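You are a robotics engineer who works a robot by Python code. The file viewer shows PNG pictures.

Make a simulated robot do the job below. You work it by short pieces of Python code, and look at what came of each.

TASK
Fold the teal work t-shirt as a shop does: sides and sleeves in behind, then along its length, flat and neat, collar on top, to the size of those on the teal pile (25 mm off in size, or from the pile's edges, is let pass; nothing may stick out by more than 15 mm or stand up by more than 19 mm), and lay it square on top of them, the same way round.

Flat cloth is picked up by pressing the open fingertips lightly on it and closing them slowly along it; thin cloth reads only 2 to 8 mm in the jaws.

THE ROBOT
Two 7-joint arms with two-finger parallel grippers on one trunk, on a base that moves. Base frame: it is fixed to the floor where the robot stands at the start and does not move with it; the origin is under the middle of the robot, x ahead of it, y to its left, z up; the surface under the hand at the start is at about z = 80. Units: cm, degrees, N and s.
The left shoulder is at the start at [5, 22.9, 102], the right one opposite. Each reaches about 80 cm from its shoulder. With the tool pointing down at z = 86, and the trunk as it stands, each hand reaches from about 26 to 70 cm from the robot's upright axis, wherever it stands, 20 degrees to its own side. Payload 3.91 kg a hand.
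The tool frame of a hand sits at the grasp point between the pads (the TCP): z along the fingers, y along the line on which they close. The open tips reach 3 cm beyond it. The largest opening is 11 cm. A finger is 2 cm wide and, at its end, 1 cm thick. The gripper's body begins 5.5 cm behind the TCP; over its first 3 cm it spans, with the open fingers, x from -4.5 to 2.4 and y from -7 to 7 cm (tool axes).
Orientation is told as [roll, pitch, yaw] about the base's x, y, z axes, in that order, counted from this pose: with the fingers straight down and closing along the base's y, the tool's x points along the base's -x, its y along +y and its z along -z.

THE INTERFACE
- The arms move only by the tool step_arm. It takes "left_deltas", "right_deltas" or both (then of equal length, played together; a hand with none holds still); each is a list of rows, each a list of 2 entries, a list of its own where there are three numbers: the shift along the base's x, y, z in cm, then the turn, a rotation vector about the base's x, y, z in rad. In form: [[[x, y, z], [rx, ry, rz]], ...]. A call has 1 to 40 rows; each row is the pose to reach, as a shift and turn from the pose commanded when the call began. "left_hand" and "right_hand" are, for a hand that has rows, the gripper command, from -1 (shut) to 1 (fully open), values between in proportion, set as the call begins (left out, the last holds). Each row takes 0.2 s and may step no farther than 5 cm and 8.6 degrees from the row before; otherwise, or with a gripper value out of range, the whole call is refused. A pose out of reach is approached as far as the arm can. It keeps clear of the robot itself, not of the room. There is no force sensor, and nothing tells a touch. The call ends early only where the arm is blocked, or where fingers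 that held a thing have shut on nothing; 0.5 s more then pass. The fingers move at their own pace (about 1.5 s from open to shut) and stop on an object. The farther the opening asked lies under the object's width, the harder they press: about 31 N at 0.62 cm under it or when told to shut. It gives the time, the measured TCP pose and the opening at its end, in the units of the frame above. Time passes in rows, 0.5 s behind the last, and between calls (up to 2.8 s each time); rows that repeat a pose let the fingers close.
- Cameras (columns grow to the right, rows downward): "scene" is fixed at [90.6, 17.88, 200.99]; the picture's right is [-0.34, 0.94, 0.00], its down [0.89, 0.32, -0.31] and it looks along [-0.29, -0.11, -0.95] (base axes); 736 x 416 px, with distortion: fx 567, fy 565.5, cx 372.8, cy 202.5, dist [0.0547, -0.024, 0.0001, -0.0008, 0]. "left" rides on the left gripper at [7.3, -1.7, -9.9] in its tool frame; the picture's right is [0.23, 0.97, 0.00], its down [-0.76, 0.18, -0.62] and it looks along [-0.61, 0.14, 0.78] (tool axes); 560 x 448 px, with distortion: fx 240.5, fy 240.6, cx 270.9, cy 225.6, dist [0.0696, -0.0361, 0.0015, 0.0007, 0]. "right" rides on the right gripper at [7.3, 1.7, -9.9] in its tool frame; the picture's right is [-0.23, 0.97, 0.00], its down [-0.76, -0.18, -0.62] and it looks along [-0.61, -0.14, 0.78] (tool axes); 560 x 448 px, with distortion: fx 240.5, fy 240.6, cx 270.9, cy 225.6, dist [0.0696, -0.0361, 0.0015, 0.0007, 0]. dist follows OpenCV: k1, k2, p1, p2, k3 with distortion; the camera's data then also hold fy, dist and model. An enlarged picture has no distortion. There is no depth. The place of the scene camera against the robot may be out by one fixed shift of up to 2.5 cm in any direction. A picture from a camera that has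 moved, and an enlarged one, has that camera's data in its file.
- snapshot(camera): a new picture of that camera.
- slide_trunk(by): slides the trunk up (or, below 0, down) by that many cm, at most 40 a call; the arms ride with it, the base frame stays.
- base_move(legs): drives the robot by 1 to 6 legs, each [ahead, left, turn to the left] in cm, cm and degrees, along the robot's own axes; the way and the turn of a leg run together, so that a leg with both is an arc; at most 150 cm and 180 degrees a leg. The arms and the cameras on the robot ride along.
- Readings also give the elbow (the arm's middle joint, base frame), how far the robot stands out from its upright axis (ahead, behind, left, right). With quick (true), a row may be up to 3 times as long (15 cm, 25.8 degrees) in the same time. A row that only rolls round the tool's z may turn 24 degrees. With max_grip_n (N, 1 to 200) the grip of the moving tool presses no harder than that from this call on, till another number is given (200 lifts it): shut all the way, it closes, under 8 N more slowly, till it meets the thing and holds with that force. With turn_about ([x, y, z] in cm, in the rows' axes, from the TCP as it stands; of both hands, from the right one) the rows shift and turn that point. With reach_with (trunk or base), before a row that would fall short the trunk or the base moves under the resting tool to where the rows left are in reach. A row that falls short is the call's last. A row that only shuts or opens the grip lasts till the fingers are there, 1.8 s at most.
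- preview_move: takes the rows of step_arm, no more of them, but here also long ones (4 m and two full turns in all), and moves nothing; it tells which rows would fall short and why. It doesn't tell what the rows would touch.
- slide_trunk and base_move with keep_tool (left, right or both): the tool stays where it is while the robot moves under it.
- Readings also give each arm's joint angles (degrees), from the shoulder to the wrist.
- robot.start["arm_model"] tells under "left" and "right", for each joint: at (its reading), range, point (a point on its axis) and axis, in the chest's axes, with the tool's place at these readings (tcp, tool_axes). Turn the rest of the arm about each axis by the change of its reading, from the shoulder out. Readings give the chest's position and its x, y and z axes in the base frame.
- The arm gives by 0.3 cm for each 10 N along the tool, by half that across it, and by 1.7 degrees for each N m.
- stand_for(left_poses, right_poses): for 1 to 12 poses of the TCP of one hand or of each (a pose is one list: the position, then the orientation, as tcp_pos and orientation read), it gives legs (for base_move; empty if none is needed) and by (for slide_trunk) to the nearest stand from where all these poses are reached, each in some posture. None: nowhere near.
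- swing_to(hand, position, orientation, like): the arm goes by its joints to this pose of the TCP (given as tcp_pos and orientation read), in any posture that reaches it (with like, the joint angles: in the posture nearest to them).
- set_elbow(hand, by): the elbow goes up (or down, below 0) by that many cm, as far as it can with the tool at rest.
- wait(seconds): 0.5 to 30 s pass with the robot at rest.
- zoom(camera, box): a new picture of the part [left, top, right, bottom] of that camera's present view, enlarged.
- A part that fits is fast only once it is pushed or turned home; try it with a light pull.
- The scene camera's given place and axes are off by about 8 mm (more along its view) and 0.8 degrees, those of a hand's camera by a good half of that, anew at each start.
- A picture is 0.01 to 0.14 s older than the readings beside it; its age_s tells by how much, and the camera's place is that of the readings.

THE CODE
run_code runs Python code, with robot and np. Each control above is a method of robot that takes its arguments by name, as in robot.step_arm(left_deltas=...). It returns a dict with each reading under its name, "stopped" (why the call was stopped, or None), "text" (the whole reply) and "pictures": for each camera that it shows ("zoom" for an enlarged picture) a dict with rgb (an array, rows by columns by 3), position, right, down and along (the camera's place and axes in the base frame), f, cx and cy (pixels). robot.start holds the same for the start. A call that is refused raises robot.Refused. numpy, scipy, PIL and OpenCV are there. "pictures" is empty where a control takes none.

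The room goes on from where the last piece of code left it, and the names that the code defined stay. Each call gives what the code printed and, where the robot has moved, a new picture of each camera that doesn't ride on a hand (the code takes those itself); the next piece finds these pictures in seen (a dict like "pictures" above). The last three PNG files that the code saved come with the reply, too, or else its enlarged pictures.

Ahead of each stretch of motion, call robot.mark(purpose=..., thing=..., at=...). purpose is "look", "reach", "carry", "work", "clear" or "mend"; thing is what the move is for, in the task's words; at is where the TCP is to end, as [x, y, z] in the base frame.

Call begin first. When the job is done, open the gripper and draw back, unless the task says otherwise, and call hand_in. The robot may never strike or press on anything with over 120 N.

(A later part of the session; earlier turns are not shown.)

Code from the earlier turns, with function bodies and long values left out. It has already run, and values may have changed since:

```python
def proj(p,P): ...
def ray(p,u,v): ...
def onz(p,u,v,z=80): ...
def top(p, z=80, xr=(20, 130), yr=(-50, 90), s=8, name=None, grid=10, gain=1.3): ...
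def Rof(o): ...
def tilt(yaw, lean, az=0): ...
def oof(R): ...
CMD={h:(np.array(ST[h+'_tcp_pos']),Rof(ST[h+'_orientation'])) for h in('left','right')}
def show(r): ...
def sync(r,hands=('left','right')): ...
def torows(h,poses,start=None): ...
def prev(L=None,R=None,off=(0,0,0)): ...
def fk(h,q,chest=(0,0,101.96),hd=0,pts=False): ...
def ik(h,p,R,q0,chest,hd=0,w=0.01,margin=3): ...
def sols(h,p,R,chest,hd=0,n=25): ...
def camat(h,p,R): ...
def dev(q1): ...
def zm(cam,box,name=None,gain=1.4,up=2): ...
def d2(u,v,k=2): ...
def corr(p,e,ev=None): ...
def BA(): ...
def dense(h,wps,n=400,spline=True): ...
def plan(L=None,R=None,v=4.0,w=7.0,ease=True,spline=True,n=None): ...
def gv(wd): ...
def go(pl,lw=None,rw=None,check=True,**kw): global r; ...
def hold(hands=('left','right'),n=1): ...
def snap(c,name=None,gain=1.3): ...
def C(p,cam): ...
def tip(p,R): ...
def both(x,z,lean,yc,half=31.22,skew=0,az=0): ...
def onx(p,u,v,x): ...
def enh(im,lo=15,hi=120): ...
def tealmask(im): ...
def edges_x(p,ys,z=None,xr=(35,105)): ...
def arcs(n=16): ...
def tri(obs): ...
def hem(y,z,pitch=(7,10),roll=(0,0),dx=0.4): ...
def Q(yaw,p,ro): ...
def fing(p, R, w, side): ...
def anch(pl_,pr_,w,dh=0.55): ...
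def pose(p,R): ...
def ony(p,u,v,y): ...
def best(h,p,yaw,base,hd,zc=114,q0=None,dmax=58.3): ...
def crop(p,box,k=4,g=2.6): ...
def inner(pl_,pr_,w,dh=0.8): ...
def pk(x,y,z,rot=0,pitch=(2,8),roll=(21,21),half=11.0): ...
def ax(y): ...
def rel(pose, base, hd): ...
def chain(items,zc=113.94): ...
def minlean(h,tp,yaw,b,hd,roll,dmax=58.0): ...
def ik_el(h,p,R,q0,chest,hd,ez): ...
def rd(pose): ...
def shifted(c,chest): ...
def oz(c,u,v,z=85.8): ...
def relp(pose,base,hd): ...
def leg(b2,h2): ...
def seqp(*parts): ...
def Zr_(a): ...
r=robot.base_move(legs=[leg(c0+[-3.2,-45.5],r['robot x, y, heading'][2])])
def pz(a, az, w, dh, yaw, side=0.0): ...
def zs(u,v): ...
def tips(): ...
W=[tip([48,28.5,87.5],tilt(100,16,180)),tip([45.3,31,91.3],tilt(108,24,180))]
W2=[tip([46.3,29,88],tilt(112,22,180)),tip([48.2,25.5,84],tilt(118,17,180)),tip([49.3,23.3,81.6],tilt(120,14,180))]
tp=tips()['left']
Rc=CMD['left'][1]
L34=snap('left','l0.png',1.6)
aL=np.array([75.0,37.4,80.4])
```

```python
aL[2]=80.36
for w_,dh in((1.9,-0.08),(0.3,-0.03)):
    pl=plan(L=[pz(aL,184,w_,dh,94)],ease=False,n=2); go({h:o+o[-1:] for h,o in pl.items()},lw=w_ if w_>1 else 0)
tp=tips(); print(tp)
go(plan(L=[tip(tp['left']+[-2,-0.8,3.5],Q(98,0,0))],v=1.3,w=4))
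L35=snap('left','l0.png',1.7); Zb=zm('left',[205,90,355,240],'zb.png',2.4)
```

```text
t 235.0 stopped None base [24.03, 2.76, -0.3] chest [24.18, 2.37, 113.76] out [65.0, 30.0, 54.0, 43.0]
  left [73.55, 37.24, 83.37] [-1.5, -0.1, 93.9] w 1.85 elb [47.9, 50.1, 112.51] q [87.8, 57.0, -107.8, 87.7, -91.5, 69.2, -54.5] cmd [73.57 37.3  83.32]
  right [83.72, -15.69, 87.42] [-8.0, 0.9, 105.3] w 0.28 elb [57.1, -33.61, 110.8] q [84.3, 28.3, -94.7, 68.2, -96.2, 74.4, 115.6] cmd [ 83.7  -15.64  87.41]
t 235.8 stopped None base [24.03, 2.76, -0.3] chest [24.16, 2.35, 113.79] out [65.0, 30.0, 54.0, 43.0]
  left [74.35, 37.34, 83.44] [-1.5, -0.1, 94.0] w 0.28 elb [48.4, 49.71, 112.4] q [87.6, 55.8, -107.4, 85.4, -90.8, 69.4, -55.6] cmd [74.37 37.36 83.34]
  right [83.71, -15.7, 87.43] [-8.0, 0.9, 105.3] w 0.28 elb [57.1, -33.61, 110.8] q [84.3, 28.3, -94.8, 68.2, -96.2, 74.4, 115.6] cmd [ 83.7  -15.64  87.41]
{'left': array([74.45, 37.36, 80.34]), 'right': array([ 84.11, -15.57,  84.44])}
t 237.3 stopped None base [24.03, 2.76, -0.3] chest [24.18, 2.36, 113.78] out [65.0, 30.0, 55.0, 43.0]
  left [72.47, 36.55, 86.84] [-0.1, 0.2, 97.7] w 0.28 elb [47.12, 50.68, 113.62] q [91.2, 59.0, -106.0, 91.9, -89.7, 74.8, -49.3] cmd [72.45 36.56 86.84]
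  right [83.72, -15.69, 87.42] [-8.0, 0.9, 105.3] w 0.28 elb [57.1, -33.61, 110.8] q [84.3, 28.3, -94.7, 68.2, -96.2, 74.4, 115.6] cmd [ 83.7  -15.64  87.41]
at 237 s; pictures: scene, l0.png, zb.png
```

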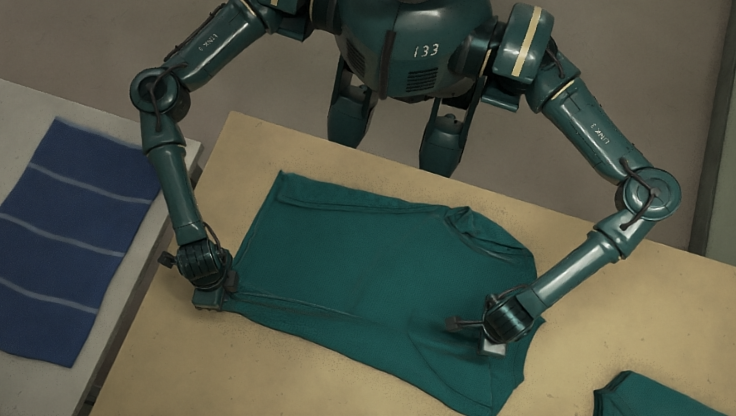

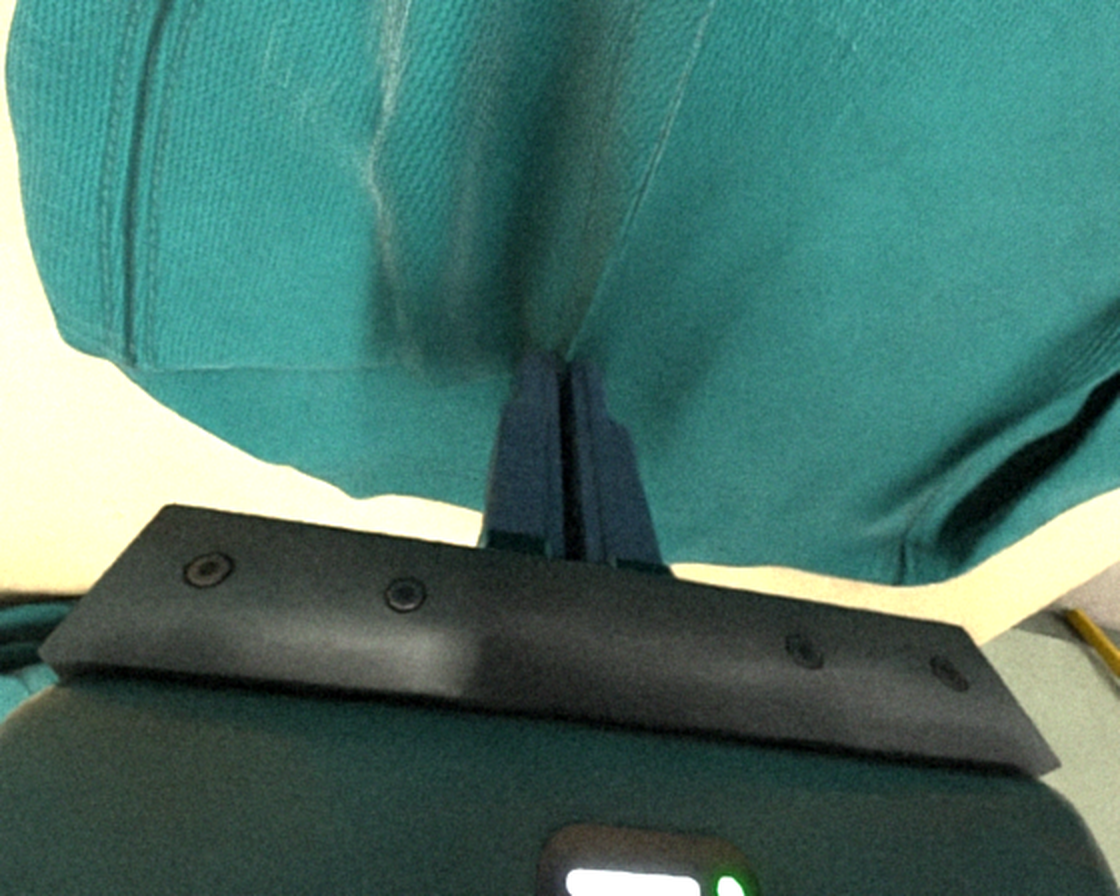

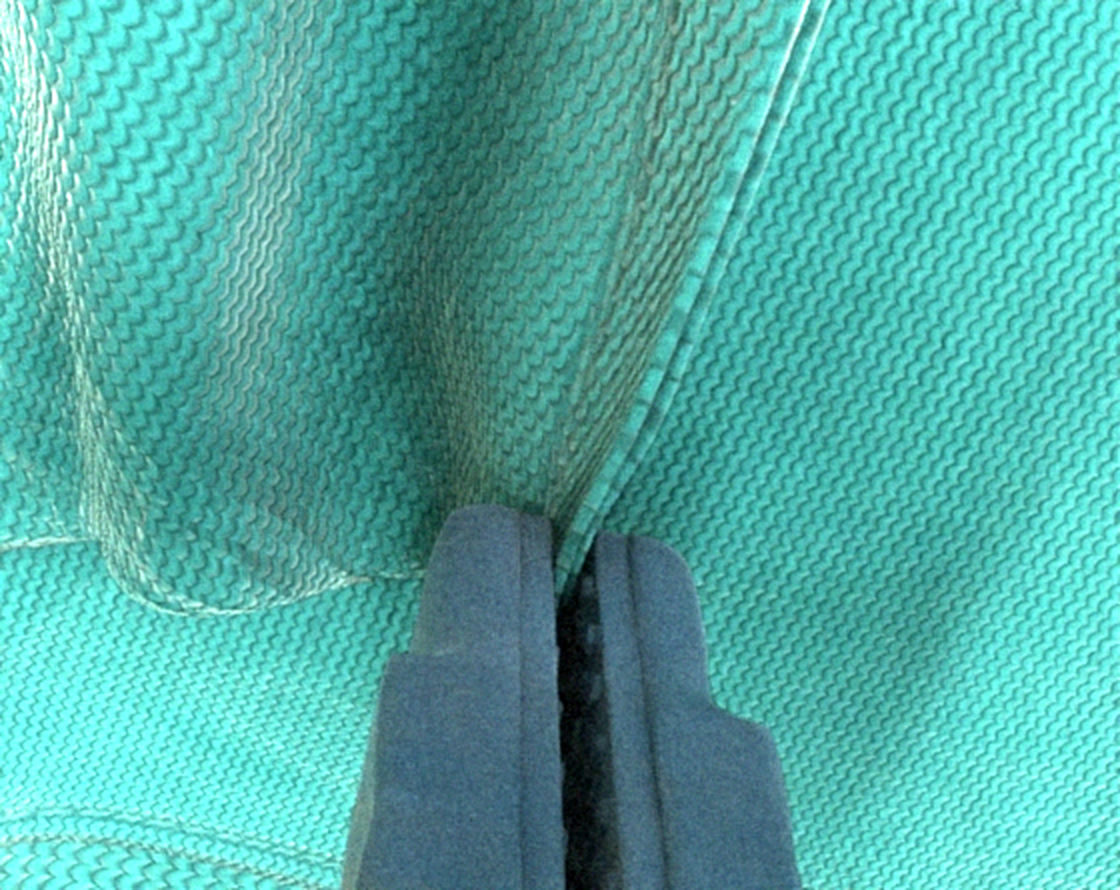

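```python
WL=[tip([69,34.2,85.5],tilt(110,8,25)),tip([66,32.4,83.6],tilt(119,15,30)),tip([65.2,31.9,81.8],tilt(123,18,33))]
WR=[tip([81,-16.5,84.5],tilt(98,12,5)),tip([78.5,-17,83.0],tilt(92,16,0)),tip([77.8,-17.1,81.9],tilt(90,18,0))]
robot.mark(purpose='mend',thing='far side and sleeve of the teal work t-shirt',at=[float(v) for v in WL[-1][0].round(1)])
go(plan(L=WL,R=WR,v=1.2,w=4))
S36=snap('scene',None); L36=snap('left','l0.png',1.7); R36=snap('right','r0.png',1.6)
Zs=zm('scene',[190,150,560,416],None); top(C(Zs,'scene'),80.9,(42,94),(-26,54),20,'t.png',grid=5,gain=2.2);
print(edges_x(C(Zs,'scene'),range(-15,46,5),xr=(44,95)))
```

```text
t 240.3 stopped None base [24.03, 2.77, -0.3] chest [24.19, 2.37, 113.83] out [56.0, 30.0, 57.0, 49.0]
  left [64.42, 31.36, 84.65] [-17.9, 0.1, 122.9] w 0.28 elb [44.5, 52.31, 112.68] q [88.4, 64.4, -111.4, 123.7, -122.3, 73.8, 10.5] cmd [64.42 31.4  84.65]
  right [76.93, -17.14, 84.79] [-18.1, 0.0, 90.0] w 0.28 elb [53.0, -40.11, 110.3] q [82.3, 42.3, -99.5, 96.8, -113.9, 66.6, 150.9] cmd [ 76.87 -17.1   84.75]
[(-15, np.float64(53.8), np.float64(83.6)), (-10, np.float64(53.2), np.float64(84.3)), (-5, np.float64(52.6), np.float64(84.8)), (0, np.float64(52.2), np.float64(85.2)), (5, np.float64(51.6), np.float64(85.5)), (10, np.float64(50.8), np.float64(85.6)), (15, np.float64(50.2), np.float64(85.9)), (20, np.float64(48.8), np.float64(85.9)), (25, np.float64(47.5), np.float64(85.8)), (30, np.float64(47.9), np.float64(86.2)), (35, np.float64(48.9), np.float64(86.4)), (40, np.float64(47.4), np.float64(86.3)), (45, np.float64(44.2), np.float64(84.1))]
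at 240 s; pictures: scene, l0.png, r0.png, t.png
```

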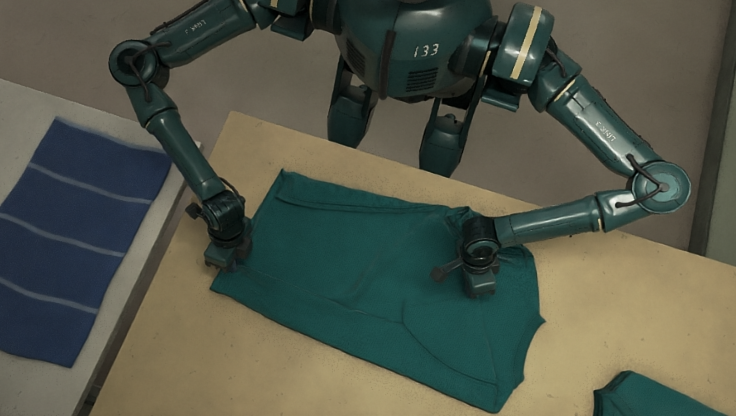

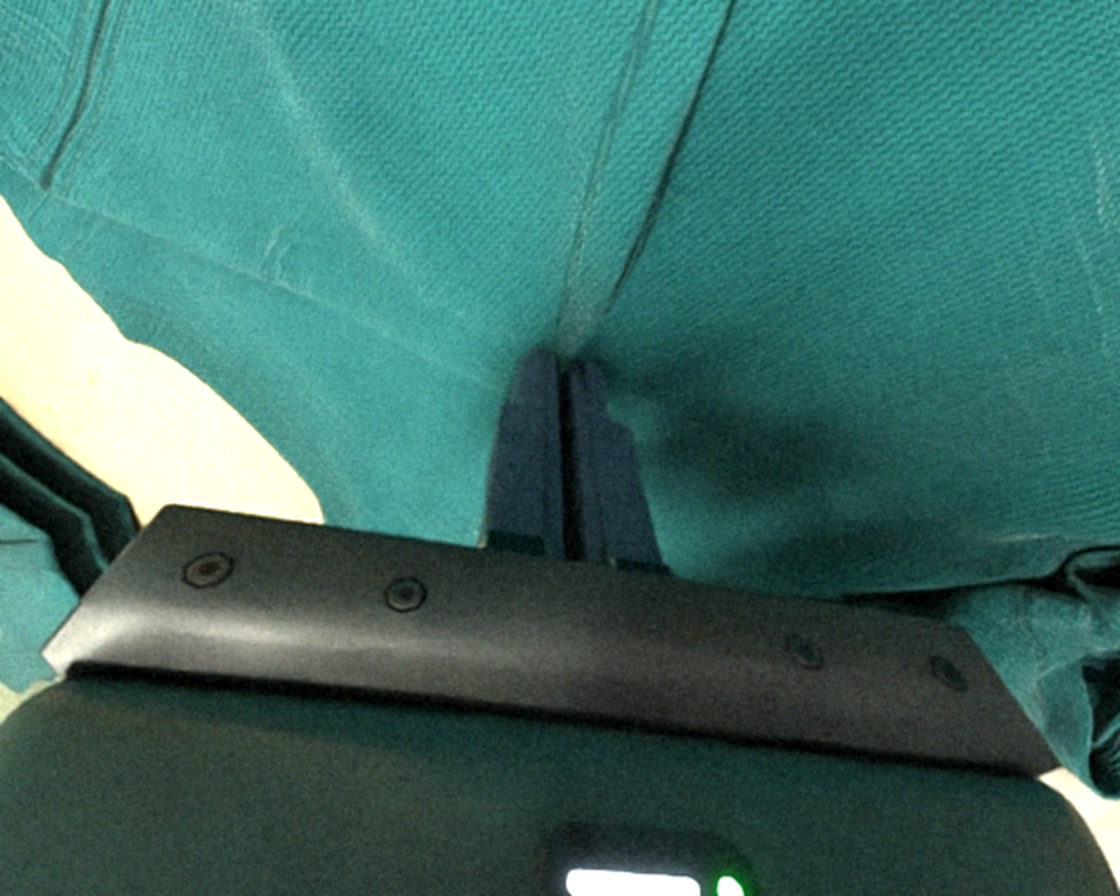

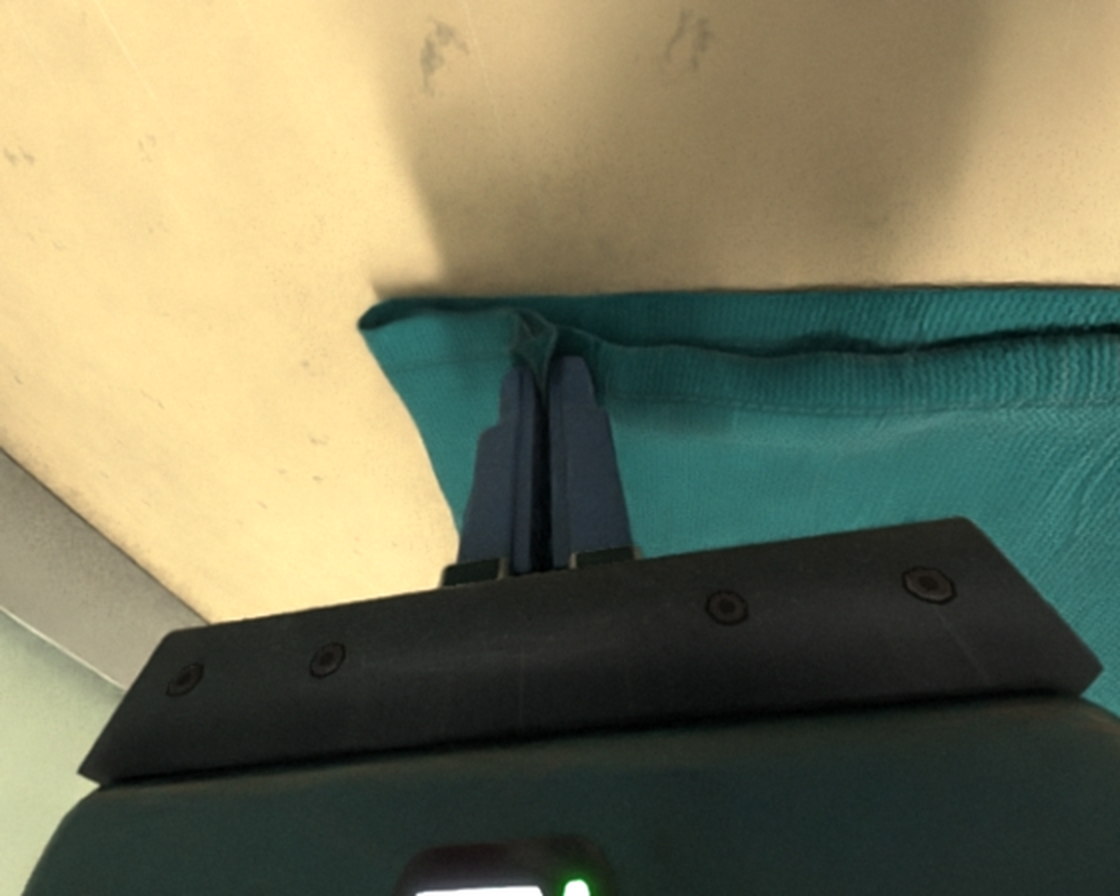

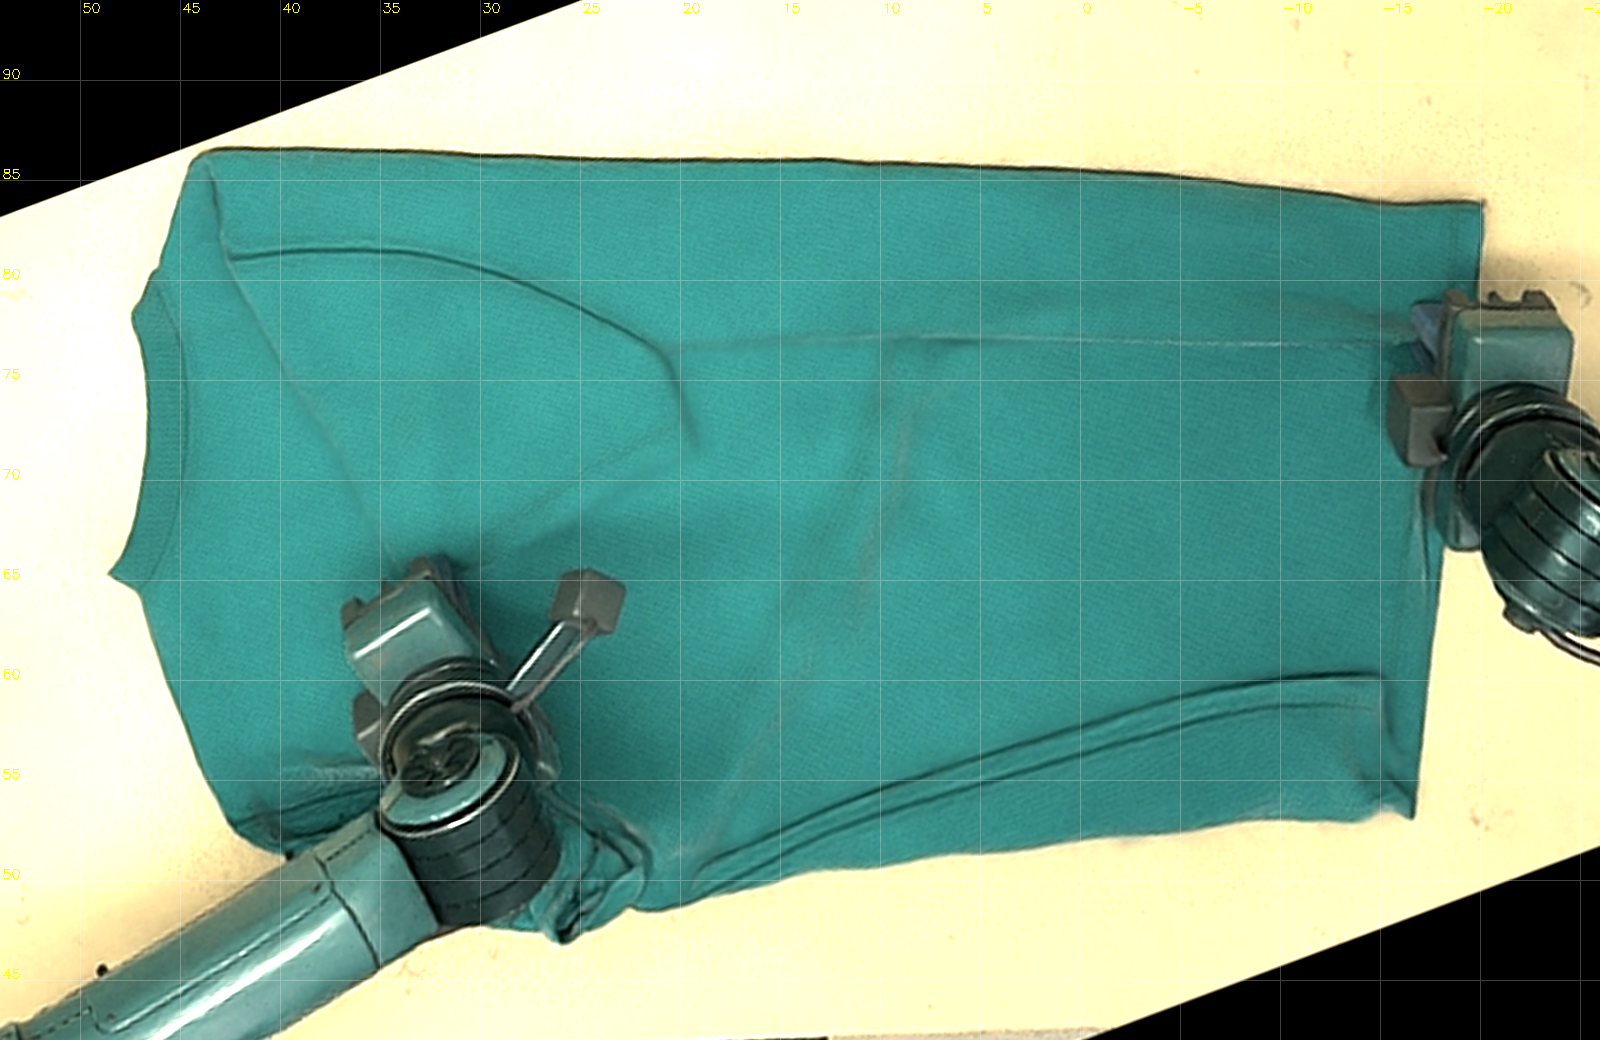

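```python
WL=[tip([64.3,31.9,83.3],tilt(123,18,33)),tip([62.8,31.7,81.7],tilt(123,18,33))]
WR=[tip([76.2,-17.2,83.6],tilt(88,16,-3)),tip([73.6,-16.9,81.8],tilt(86,16,-5))]
go(plan(L=WL,R=WR,v=0.9,w=4))
S37=snap('scene',None); L37=snap('left',None); R37=snap('right','r0.png',1.6)
Zs=zm('scene',[190,150,560,416],None); top(C(Zs,'scene'),80.9,(42,94),(-26,54),20,'t.png',grid=5,gain=2.2);
print([tuple(map(float,e)) for e in edges_x(C(Zs,'scene'),range(-15,46,5),xr=(44,95))])
```

```text
t 242.5 stopped None base [24.03, 2.76, -0.3] chest [24.19, 2.36, 113.84] out [53.0, 30.0, 57.0, 50.0]
  left [62.03, 31.12, 84.55] [-17.9, 0.1, 122.9] w 0.28 elb [43.4, 52.89, 112.4] q [87.3, 66.6, -111.7, 128.5, -124.8, 75.2, 13.2] cmd [62.02 31.2  84.55]
  right [72.83, -16.85, 84.7] [-16.0, 0.4, 86.3] w 0.28 elb [52.11, -41.09, 110.1] q [81.6, 44.8, -99.4, 105.1, -115.5, 71.1, 159.7] cmd [ 72.78 -16.83  84.68]
[(-15.0, 53.7, 82.0), (-10.0, 53.2, 82.6), (-5.0, 52.6, 83.2), (0.0, 52.2, 83.4), (5.0, 51.5, 83.6), (10.0, 50.8, 84.1), (15.0, 50.2, 84.7), (20.0, 48.8, 84.6), (25.0, 47.5, 84.7), (30.0, 45.0, 84.9), (35.0, 44.1, 85.3), (40.0, 44.8, 85.4), (45.0, 58.4, 83.2)]
at 243 s; pictures: scene, r0.png, t.png
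```

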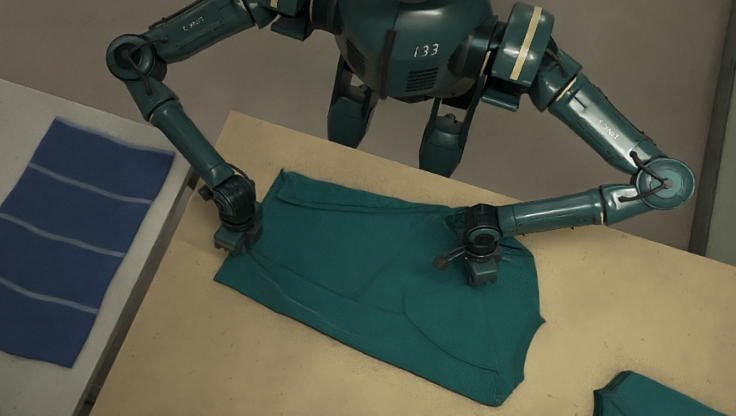

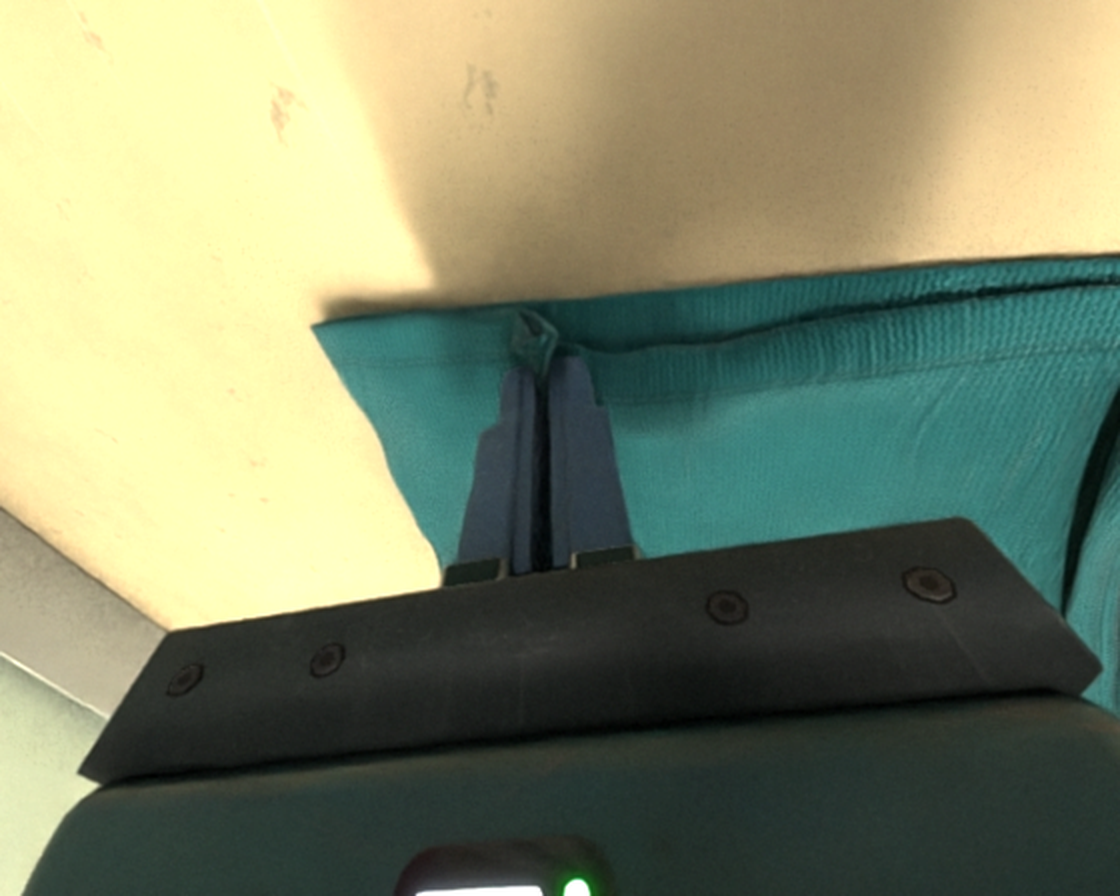

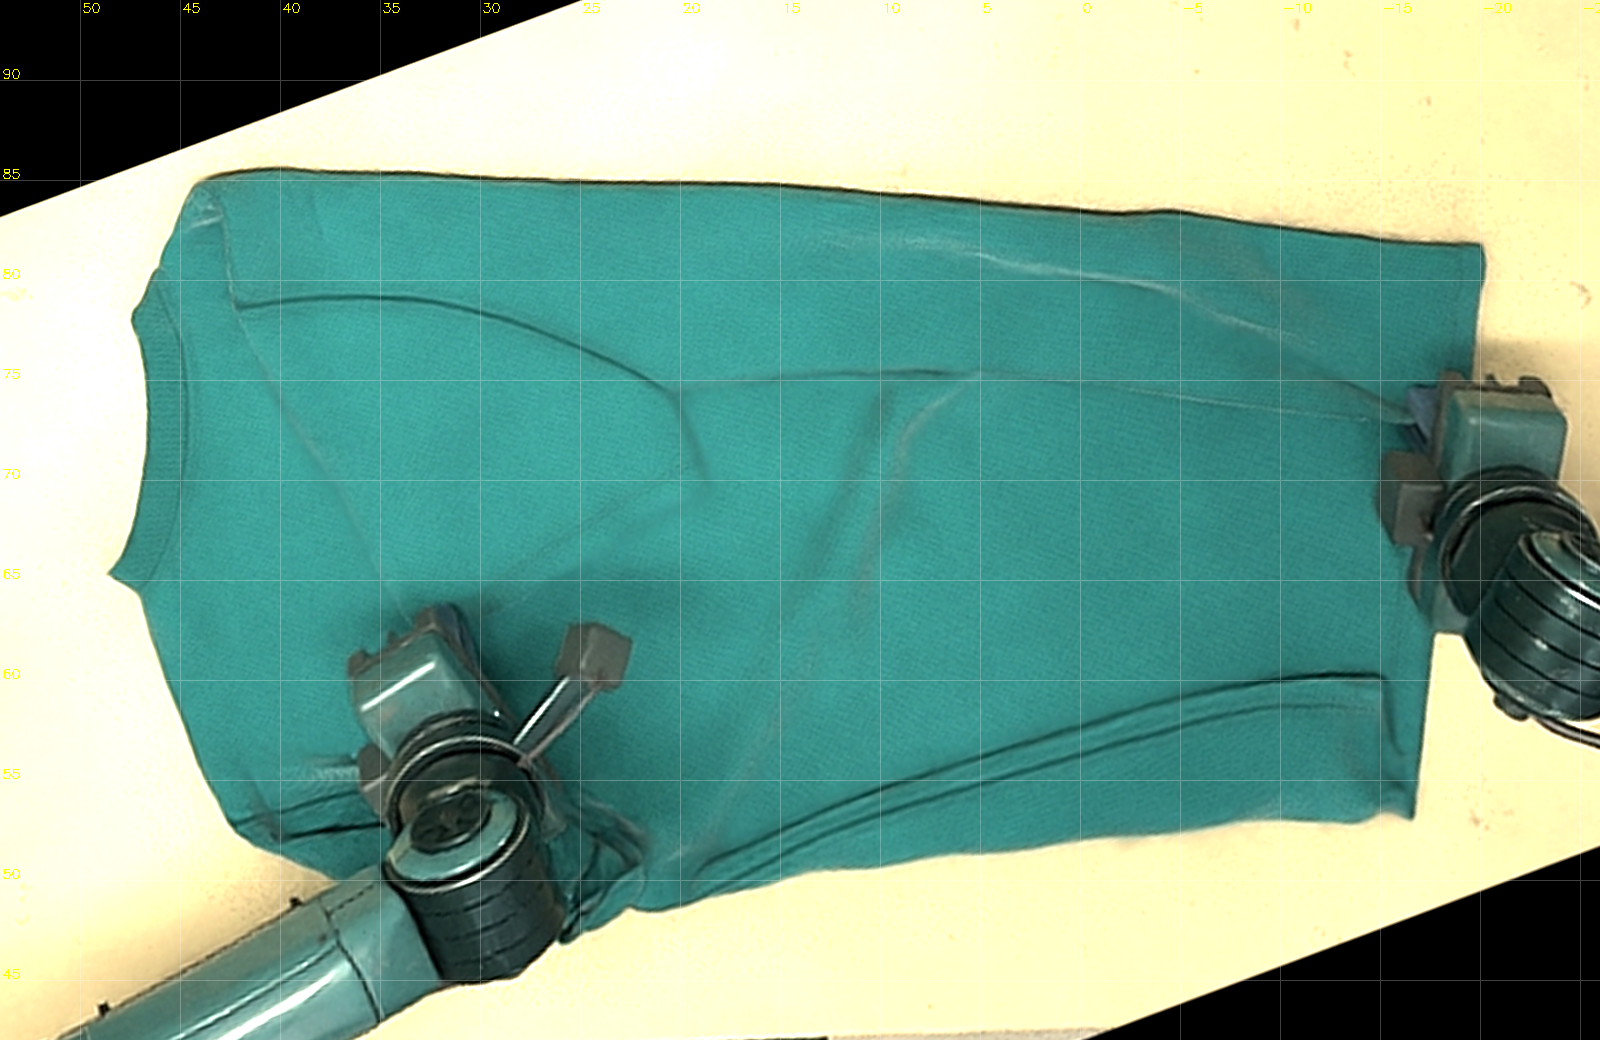

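```python
WL=[tip([63.0,31.9,83.2],tilt(123,18,33)),tip([62.8,31.8,81.6],tilt(123,20,33))]
WR=[tip([74.0,-18.2,84.2],tilt(87,16,-5)),tip([73.3,-18.3,81.7],tilt(86,18,-5))]
go(plan(L=WL,R=WR,v=0.9,w=4))
S38=snap('scene',None); R38=snap('right','r0.png',1.6)
Zs=zm('scene',[190,150,560,416],None); top(C(Zs,'scene'),80.9,(42,94),(-26,54),20,'t.png',grid=5,gain=2.2);
print([tuple(map(float,e)) for e in edges_x(C(Zs,'scene'),range(-15,46,5),xr=(44,95))])
```

```text
t 245.1 stopped None base [24.03, 2.76, -0.3] chest [24.19, 2.36, 113.81] out [52.0, 30.0, 57.0, 51.0]
  left [61.97, 31.18, 84.4] [-20.0, 0.1, 122.9] w 0.28 elb [43.6, 52.78, 112.61] q [88.5, 66.2, -114.2, 129.5, -127.9, 75.3, 15.6] cmd [61.94 31.24 84.42]
  right [72.38, -18.26, 84.52] [-18.2, 0.4, 85.8] w 0.28 elb [51.0, -42.29, 110.31] q [82.0, 47.7, -101.0, 107.8, -118.4, 69.4, 161.2] cmd [ 72.38 -18.22  84.55]
[(-15.0, 53.6, 81.2), (-10.0, 53.1, 81.4), (-5.0, 52.5, 82.1), (0.0, 52.2, 82.2), (5.0, 51.5, 82.8), (10.0, 50.8, 83.5), (15.0, 50.1, 84.1), (20.0, 48.8, 84.1), (25.0, 47.5, 84.3), (30.0, 44.4, 84.6), (35.0, 46.7, 85.1), (40.0, 44.6, 85.5), (45.0, 58.4, 82.4)]
at 245 s; pictures: scene, r0.png, t.png
```

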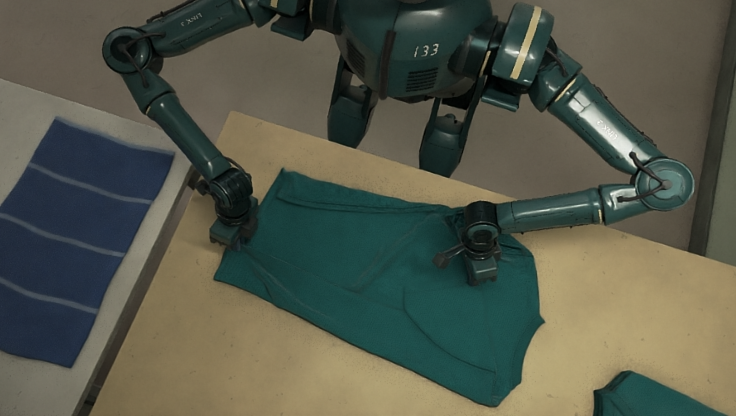

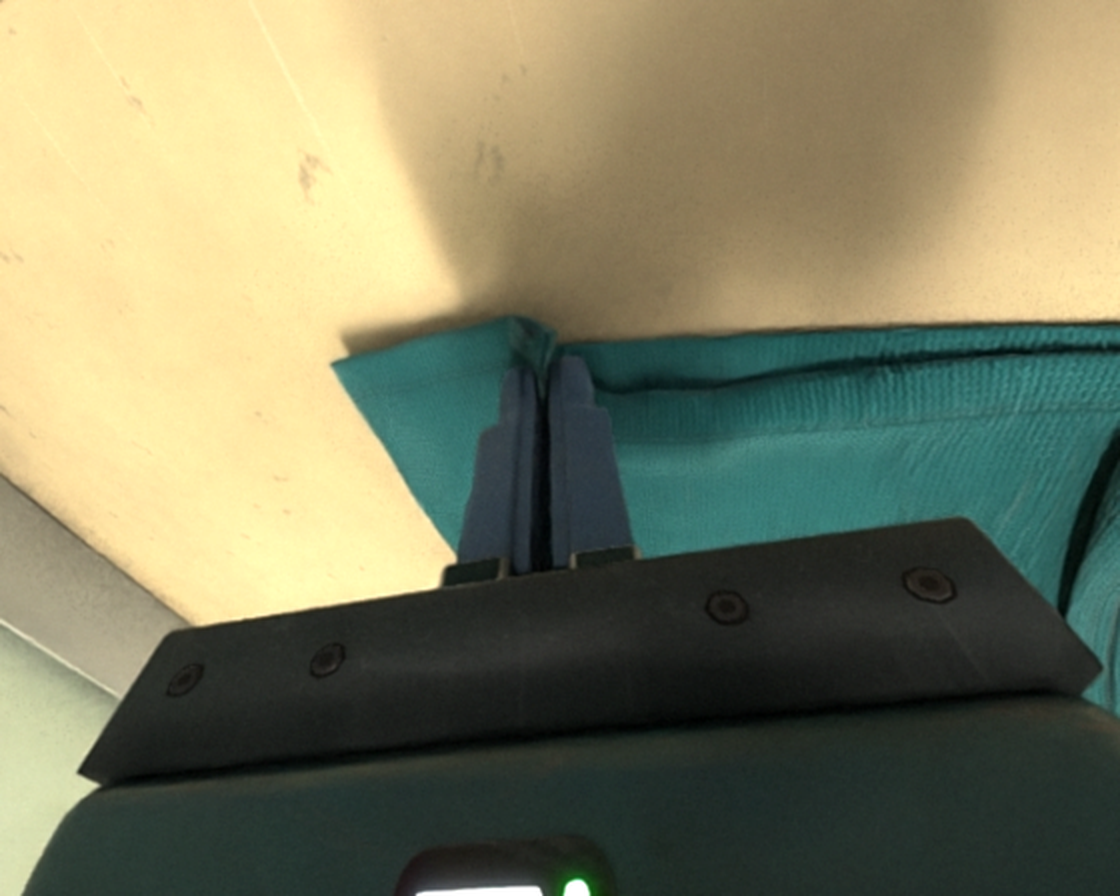

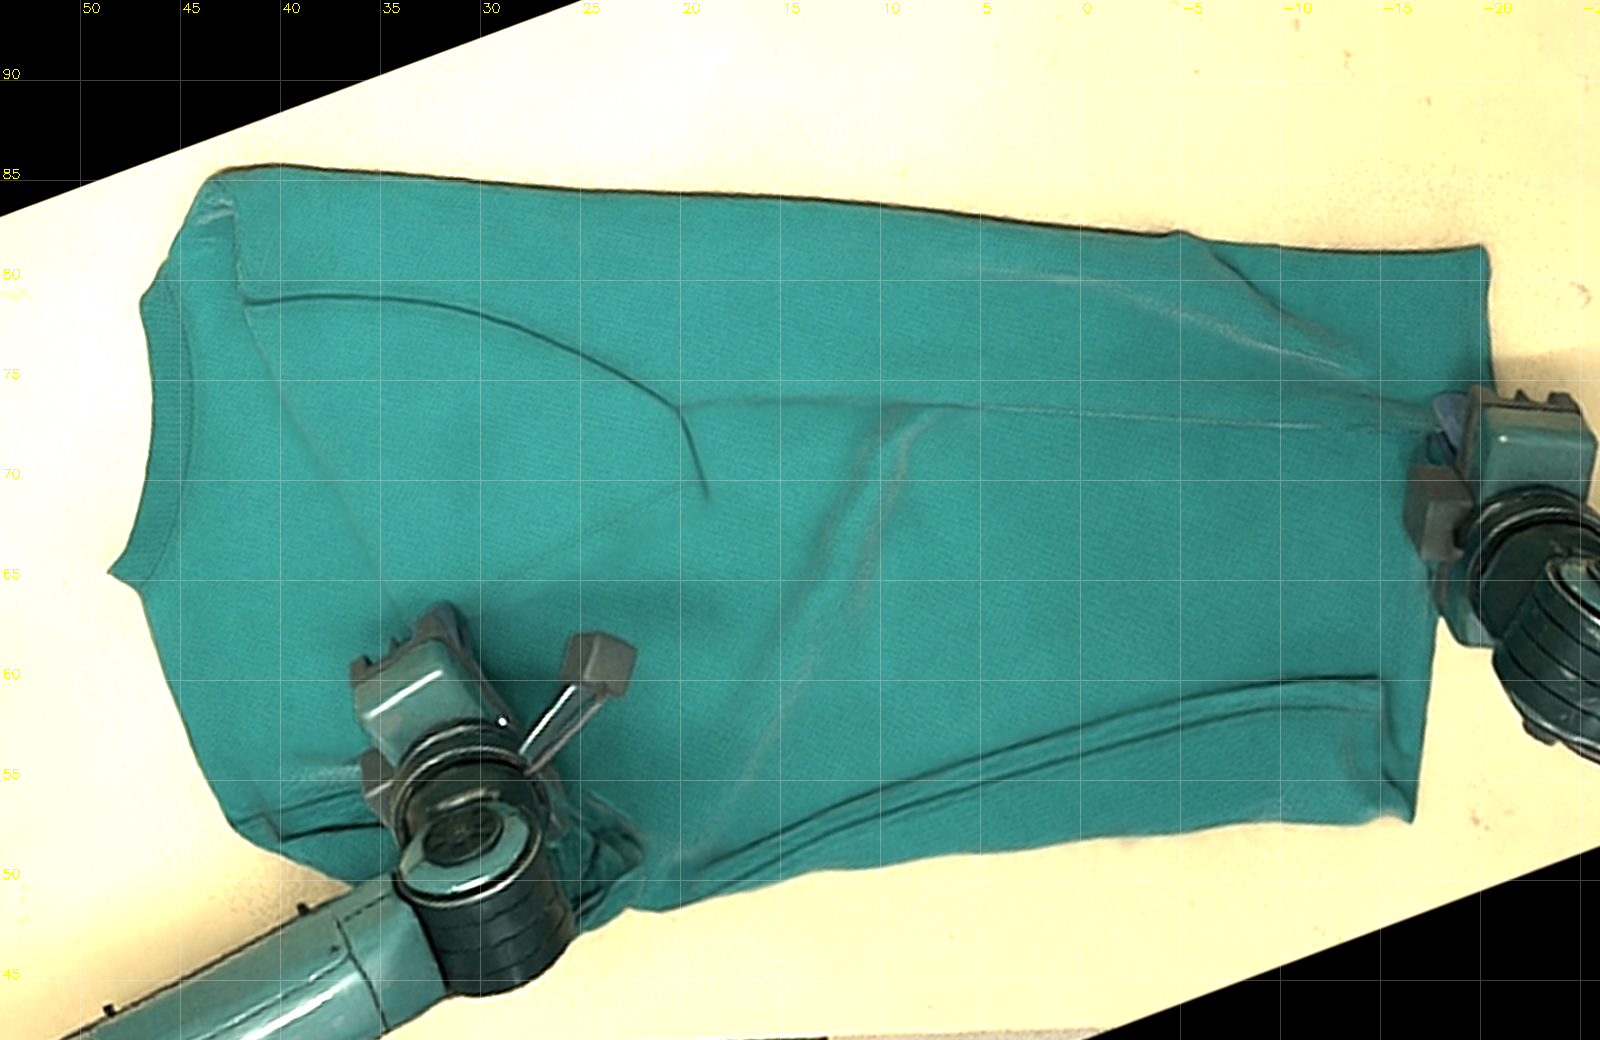

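```python
Zs=zm('scene',[190,150,560,416],None); top(C(Zs,'scene'),80.9,(42,94),(-26,54),20,'t.png',grid=5,gain=2.2)
S=snap('scene','s.png',1.5)
show(r)
```

```text
t 245.1 stopped None base [24.03, 2.76, -0.3] chest [24.19, 2.36, 113.81] out [52.0, 30.0, 57.0, 51.0]
  left [61.97, 31.18, 84.4] [-20.0, 0.1, 122.9] w 0.28 elb [43.6, 52.78, 112.61] q [88.5, 66.2, -114.2, 129.5, -127.9, 75.3, 15.6] cmd [61.94 31.24 84.42]
  right [72.38, -18.26, 84.52] [-18.2, 0.4, 85.8] w 0.28 elb [51.0, -42.29, 110.31] q [82.0, 47.7, -101.0, 107.8, -118.4, 69.4, 161.2] cmd [ 72.38 -18.22  84.55]
at 245 s; pictures: t.png, s.png
```

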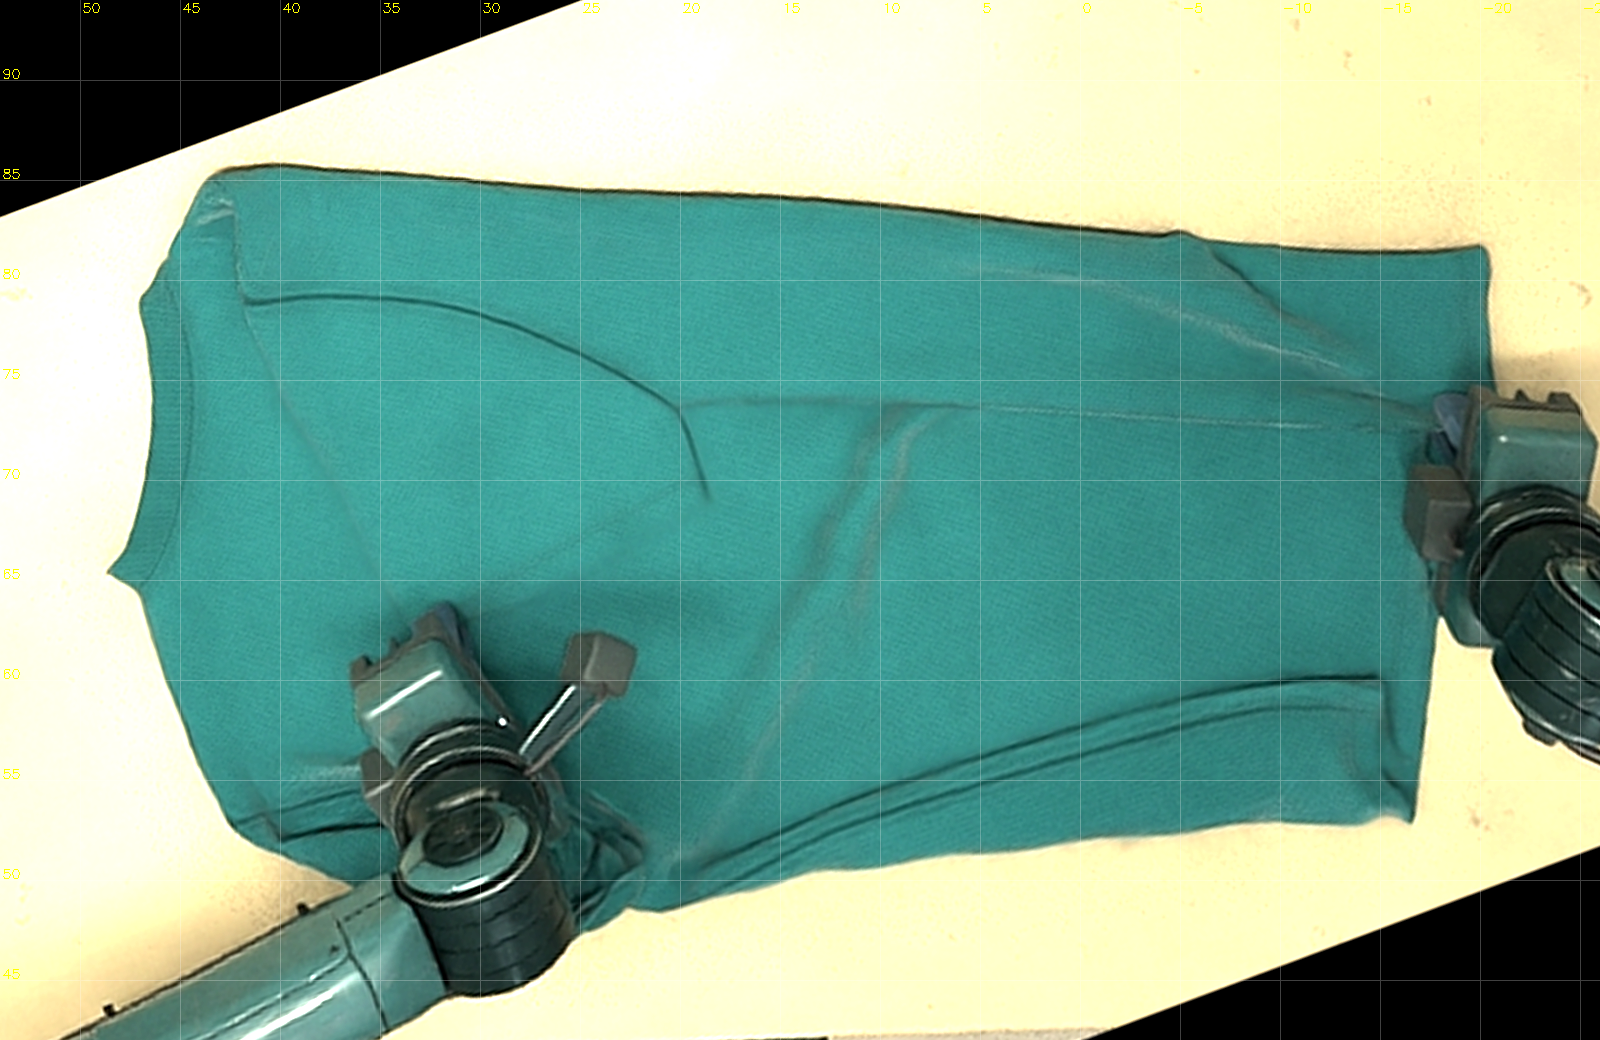

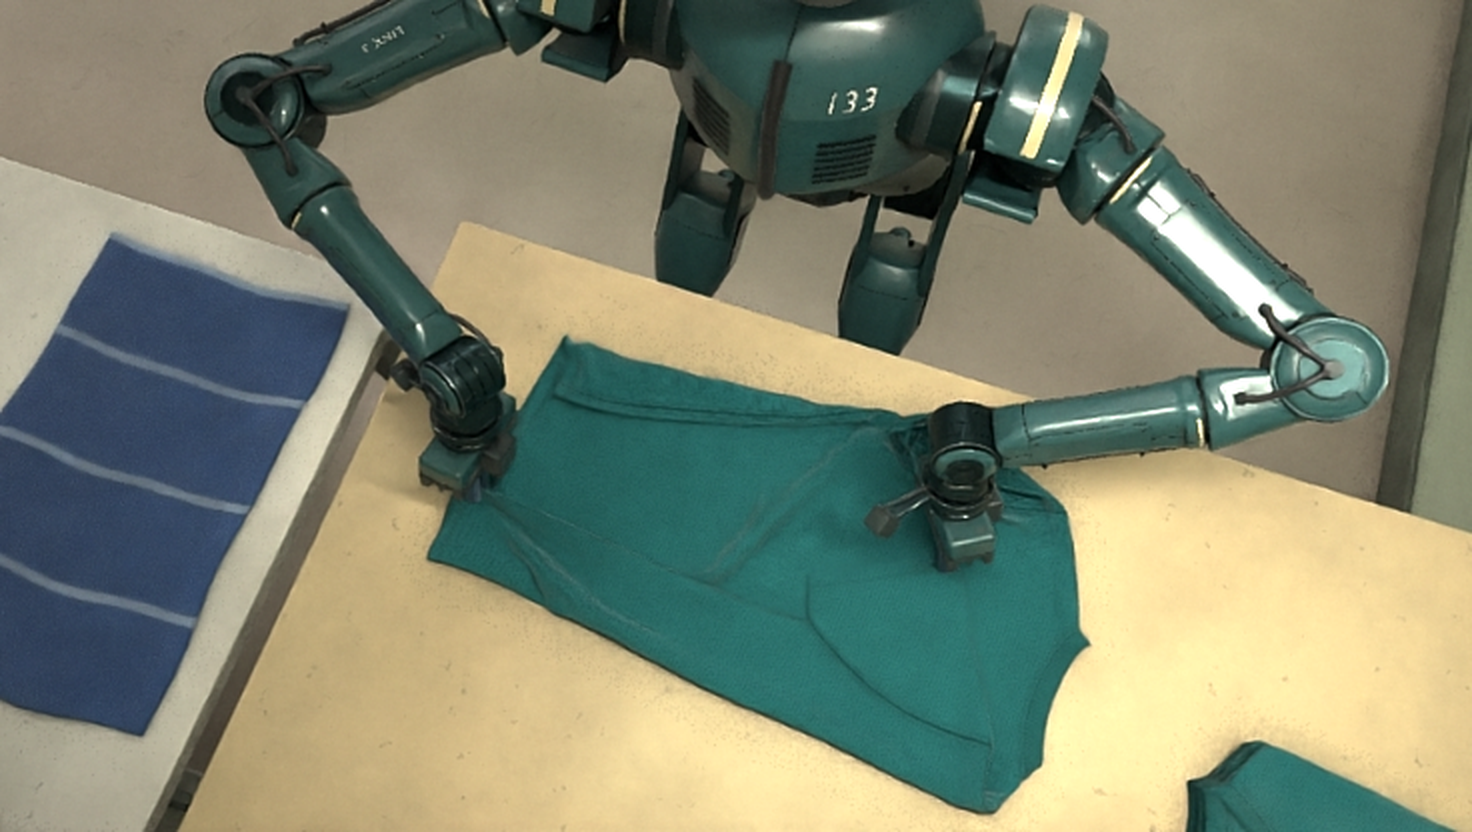

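```python
Lp=snap('left','l.png',1.5); Rp=snap('right','r.png',1.5)
```

```text
at 245 s; pictures: l.png, r.png
```

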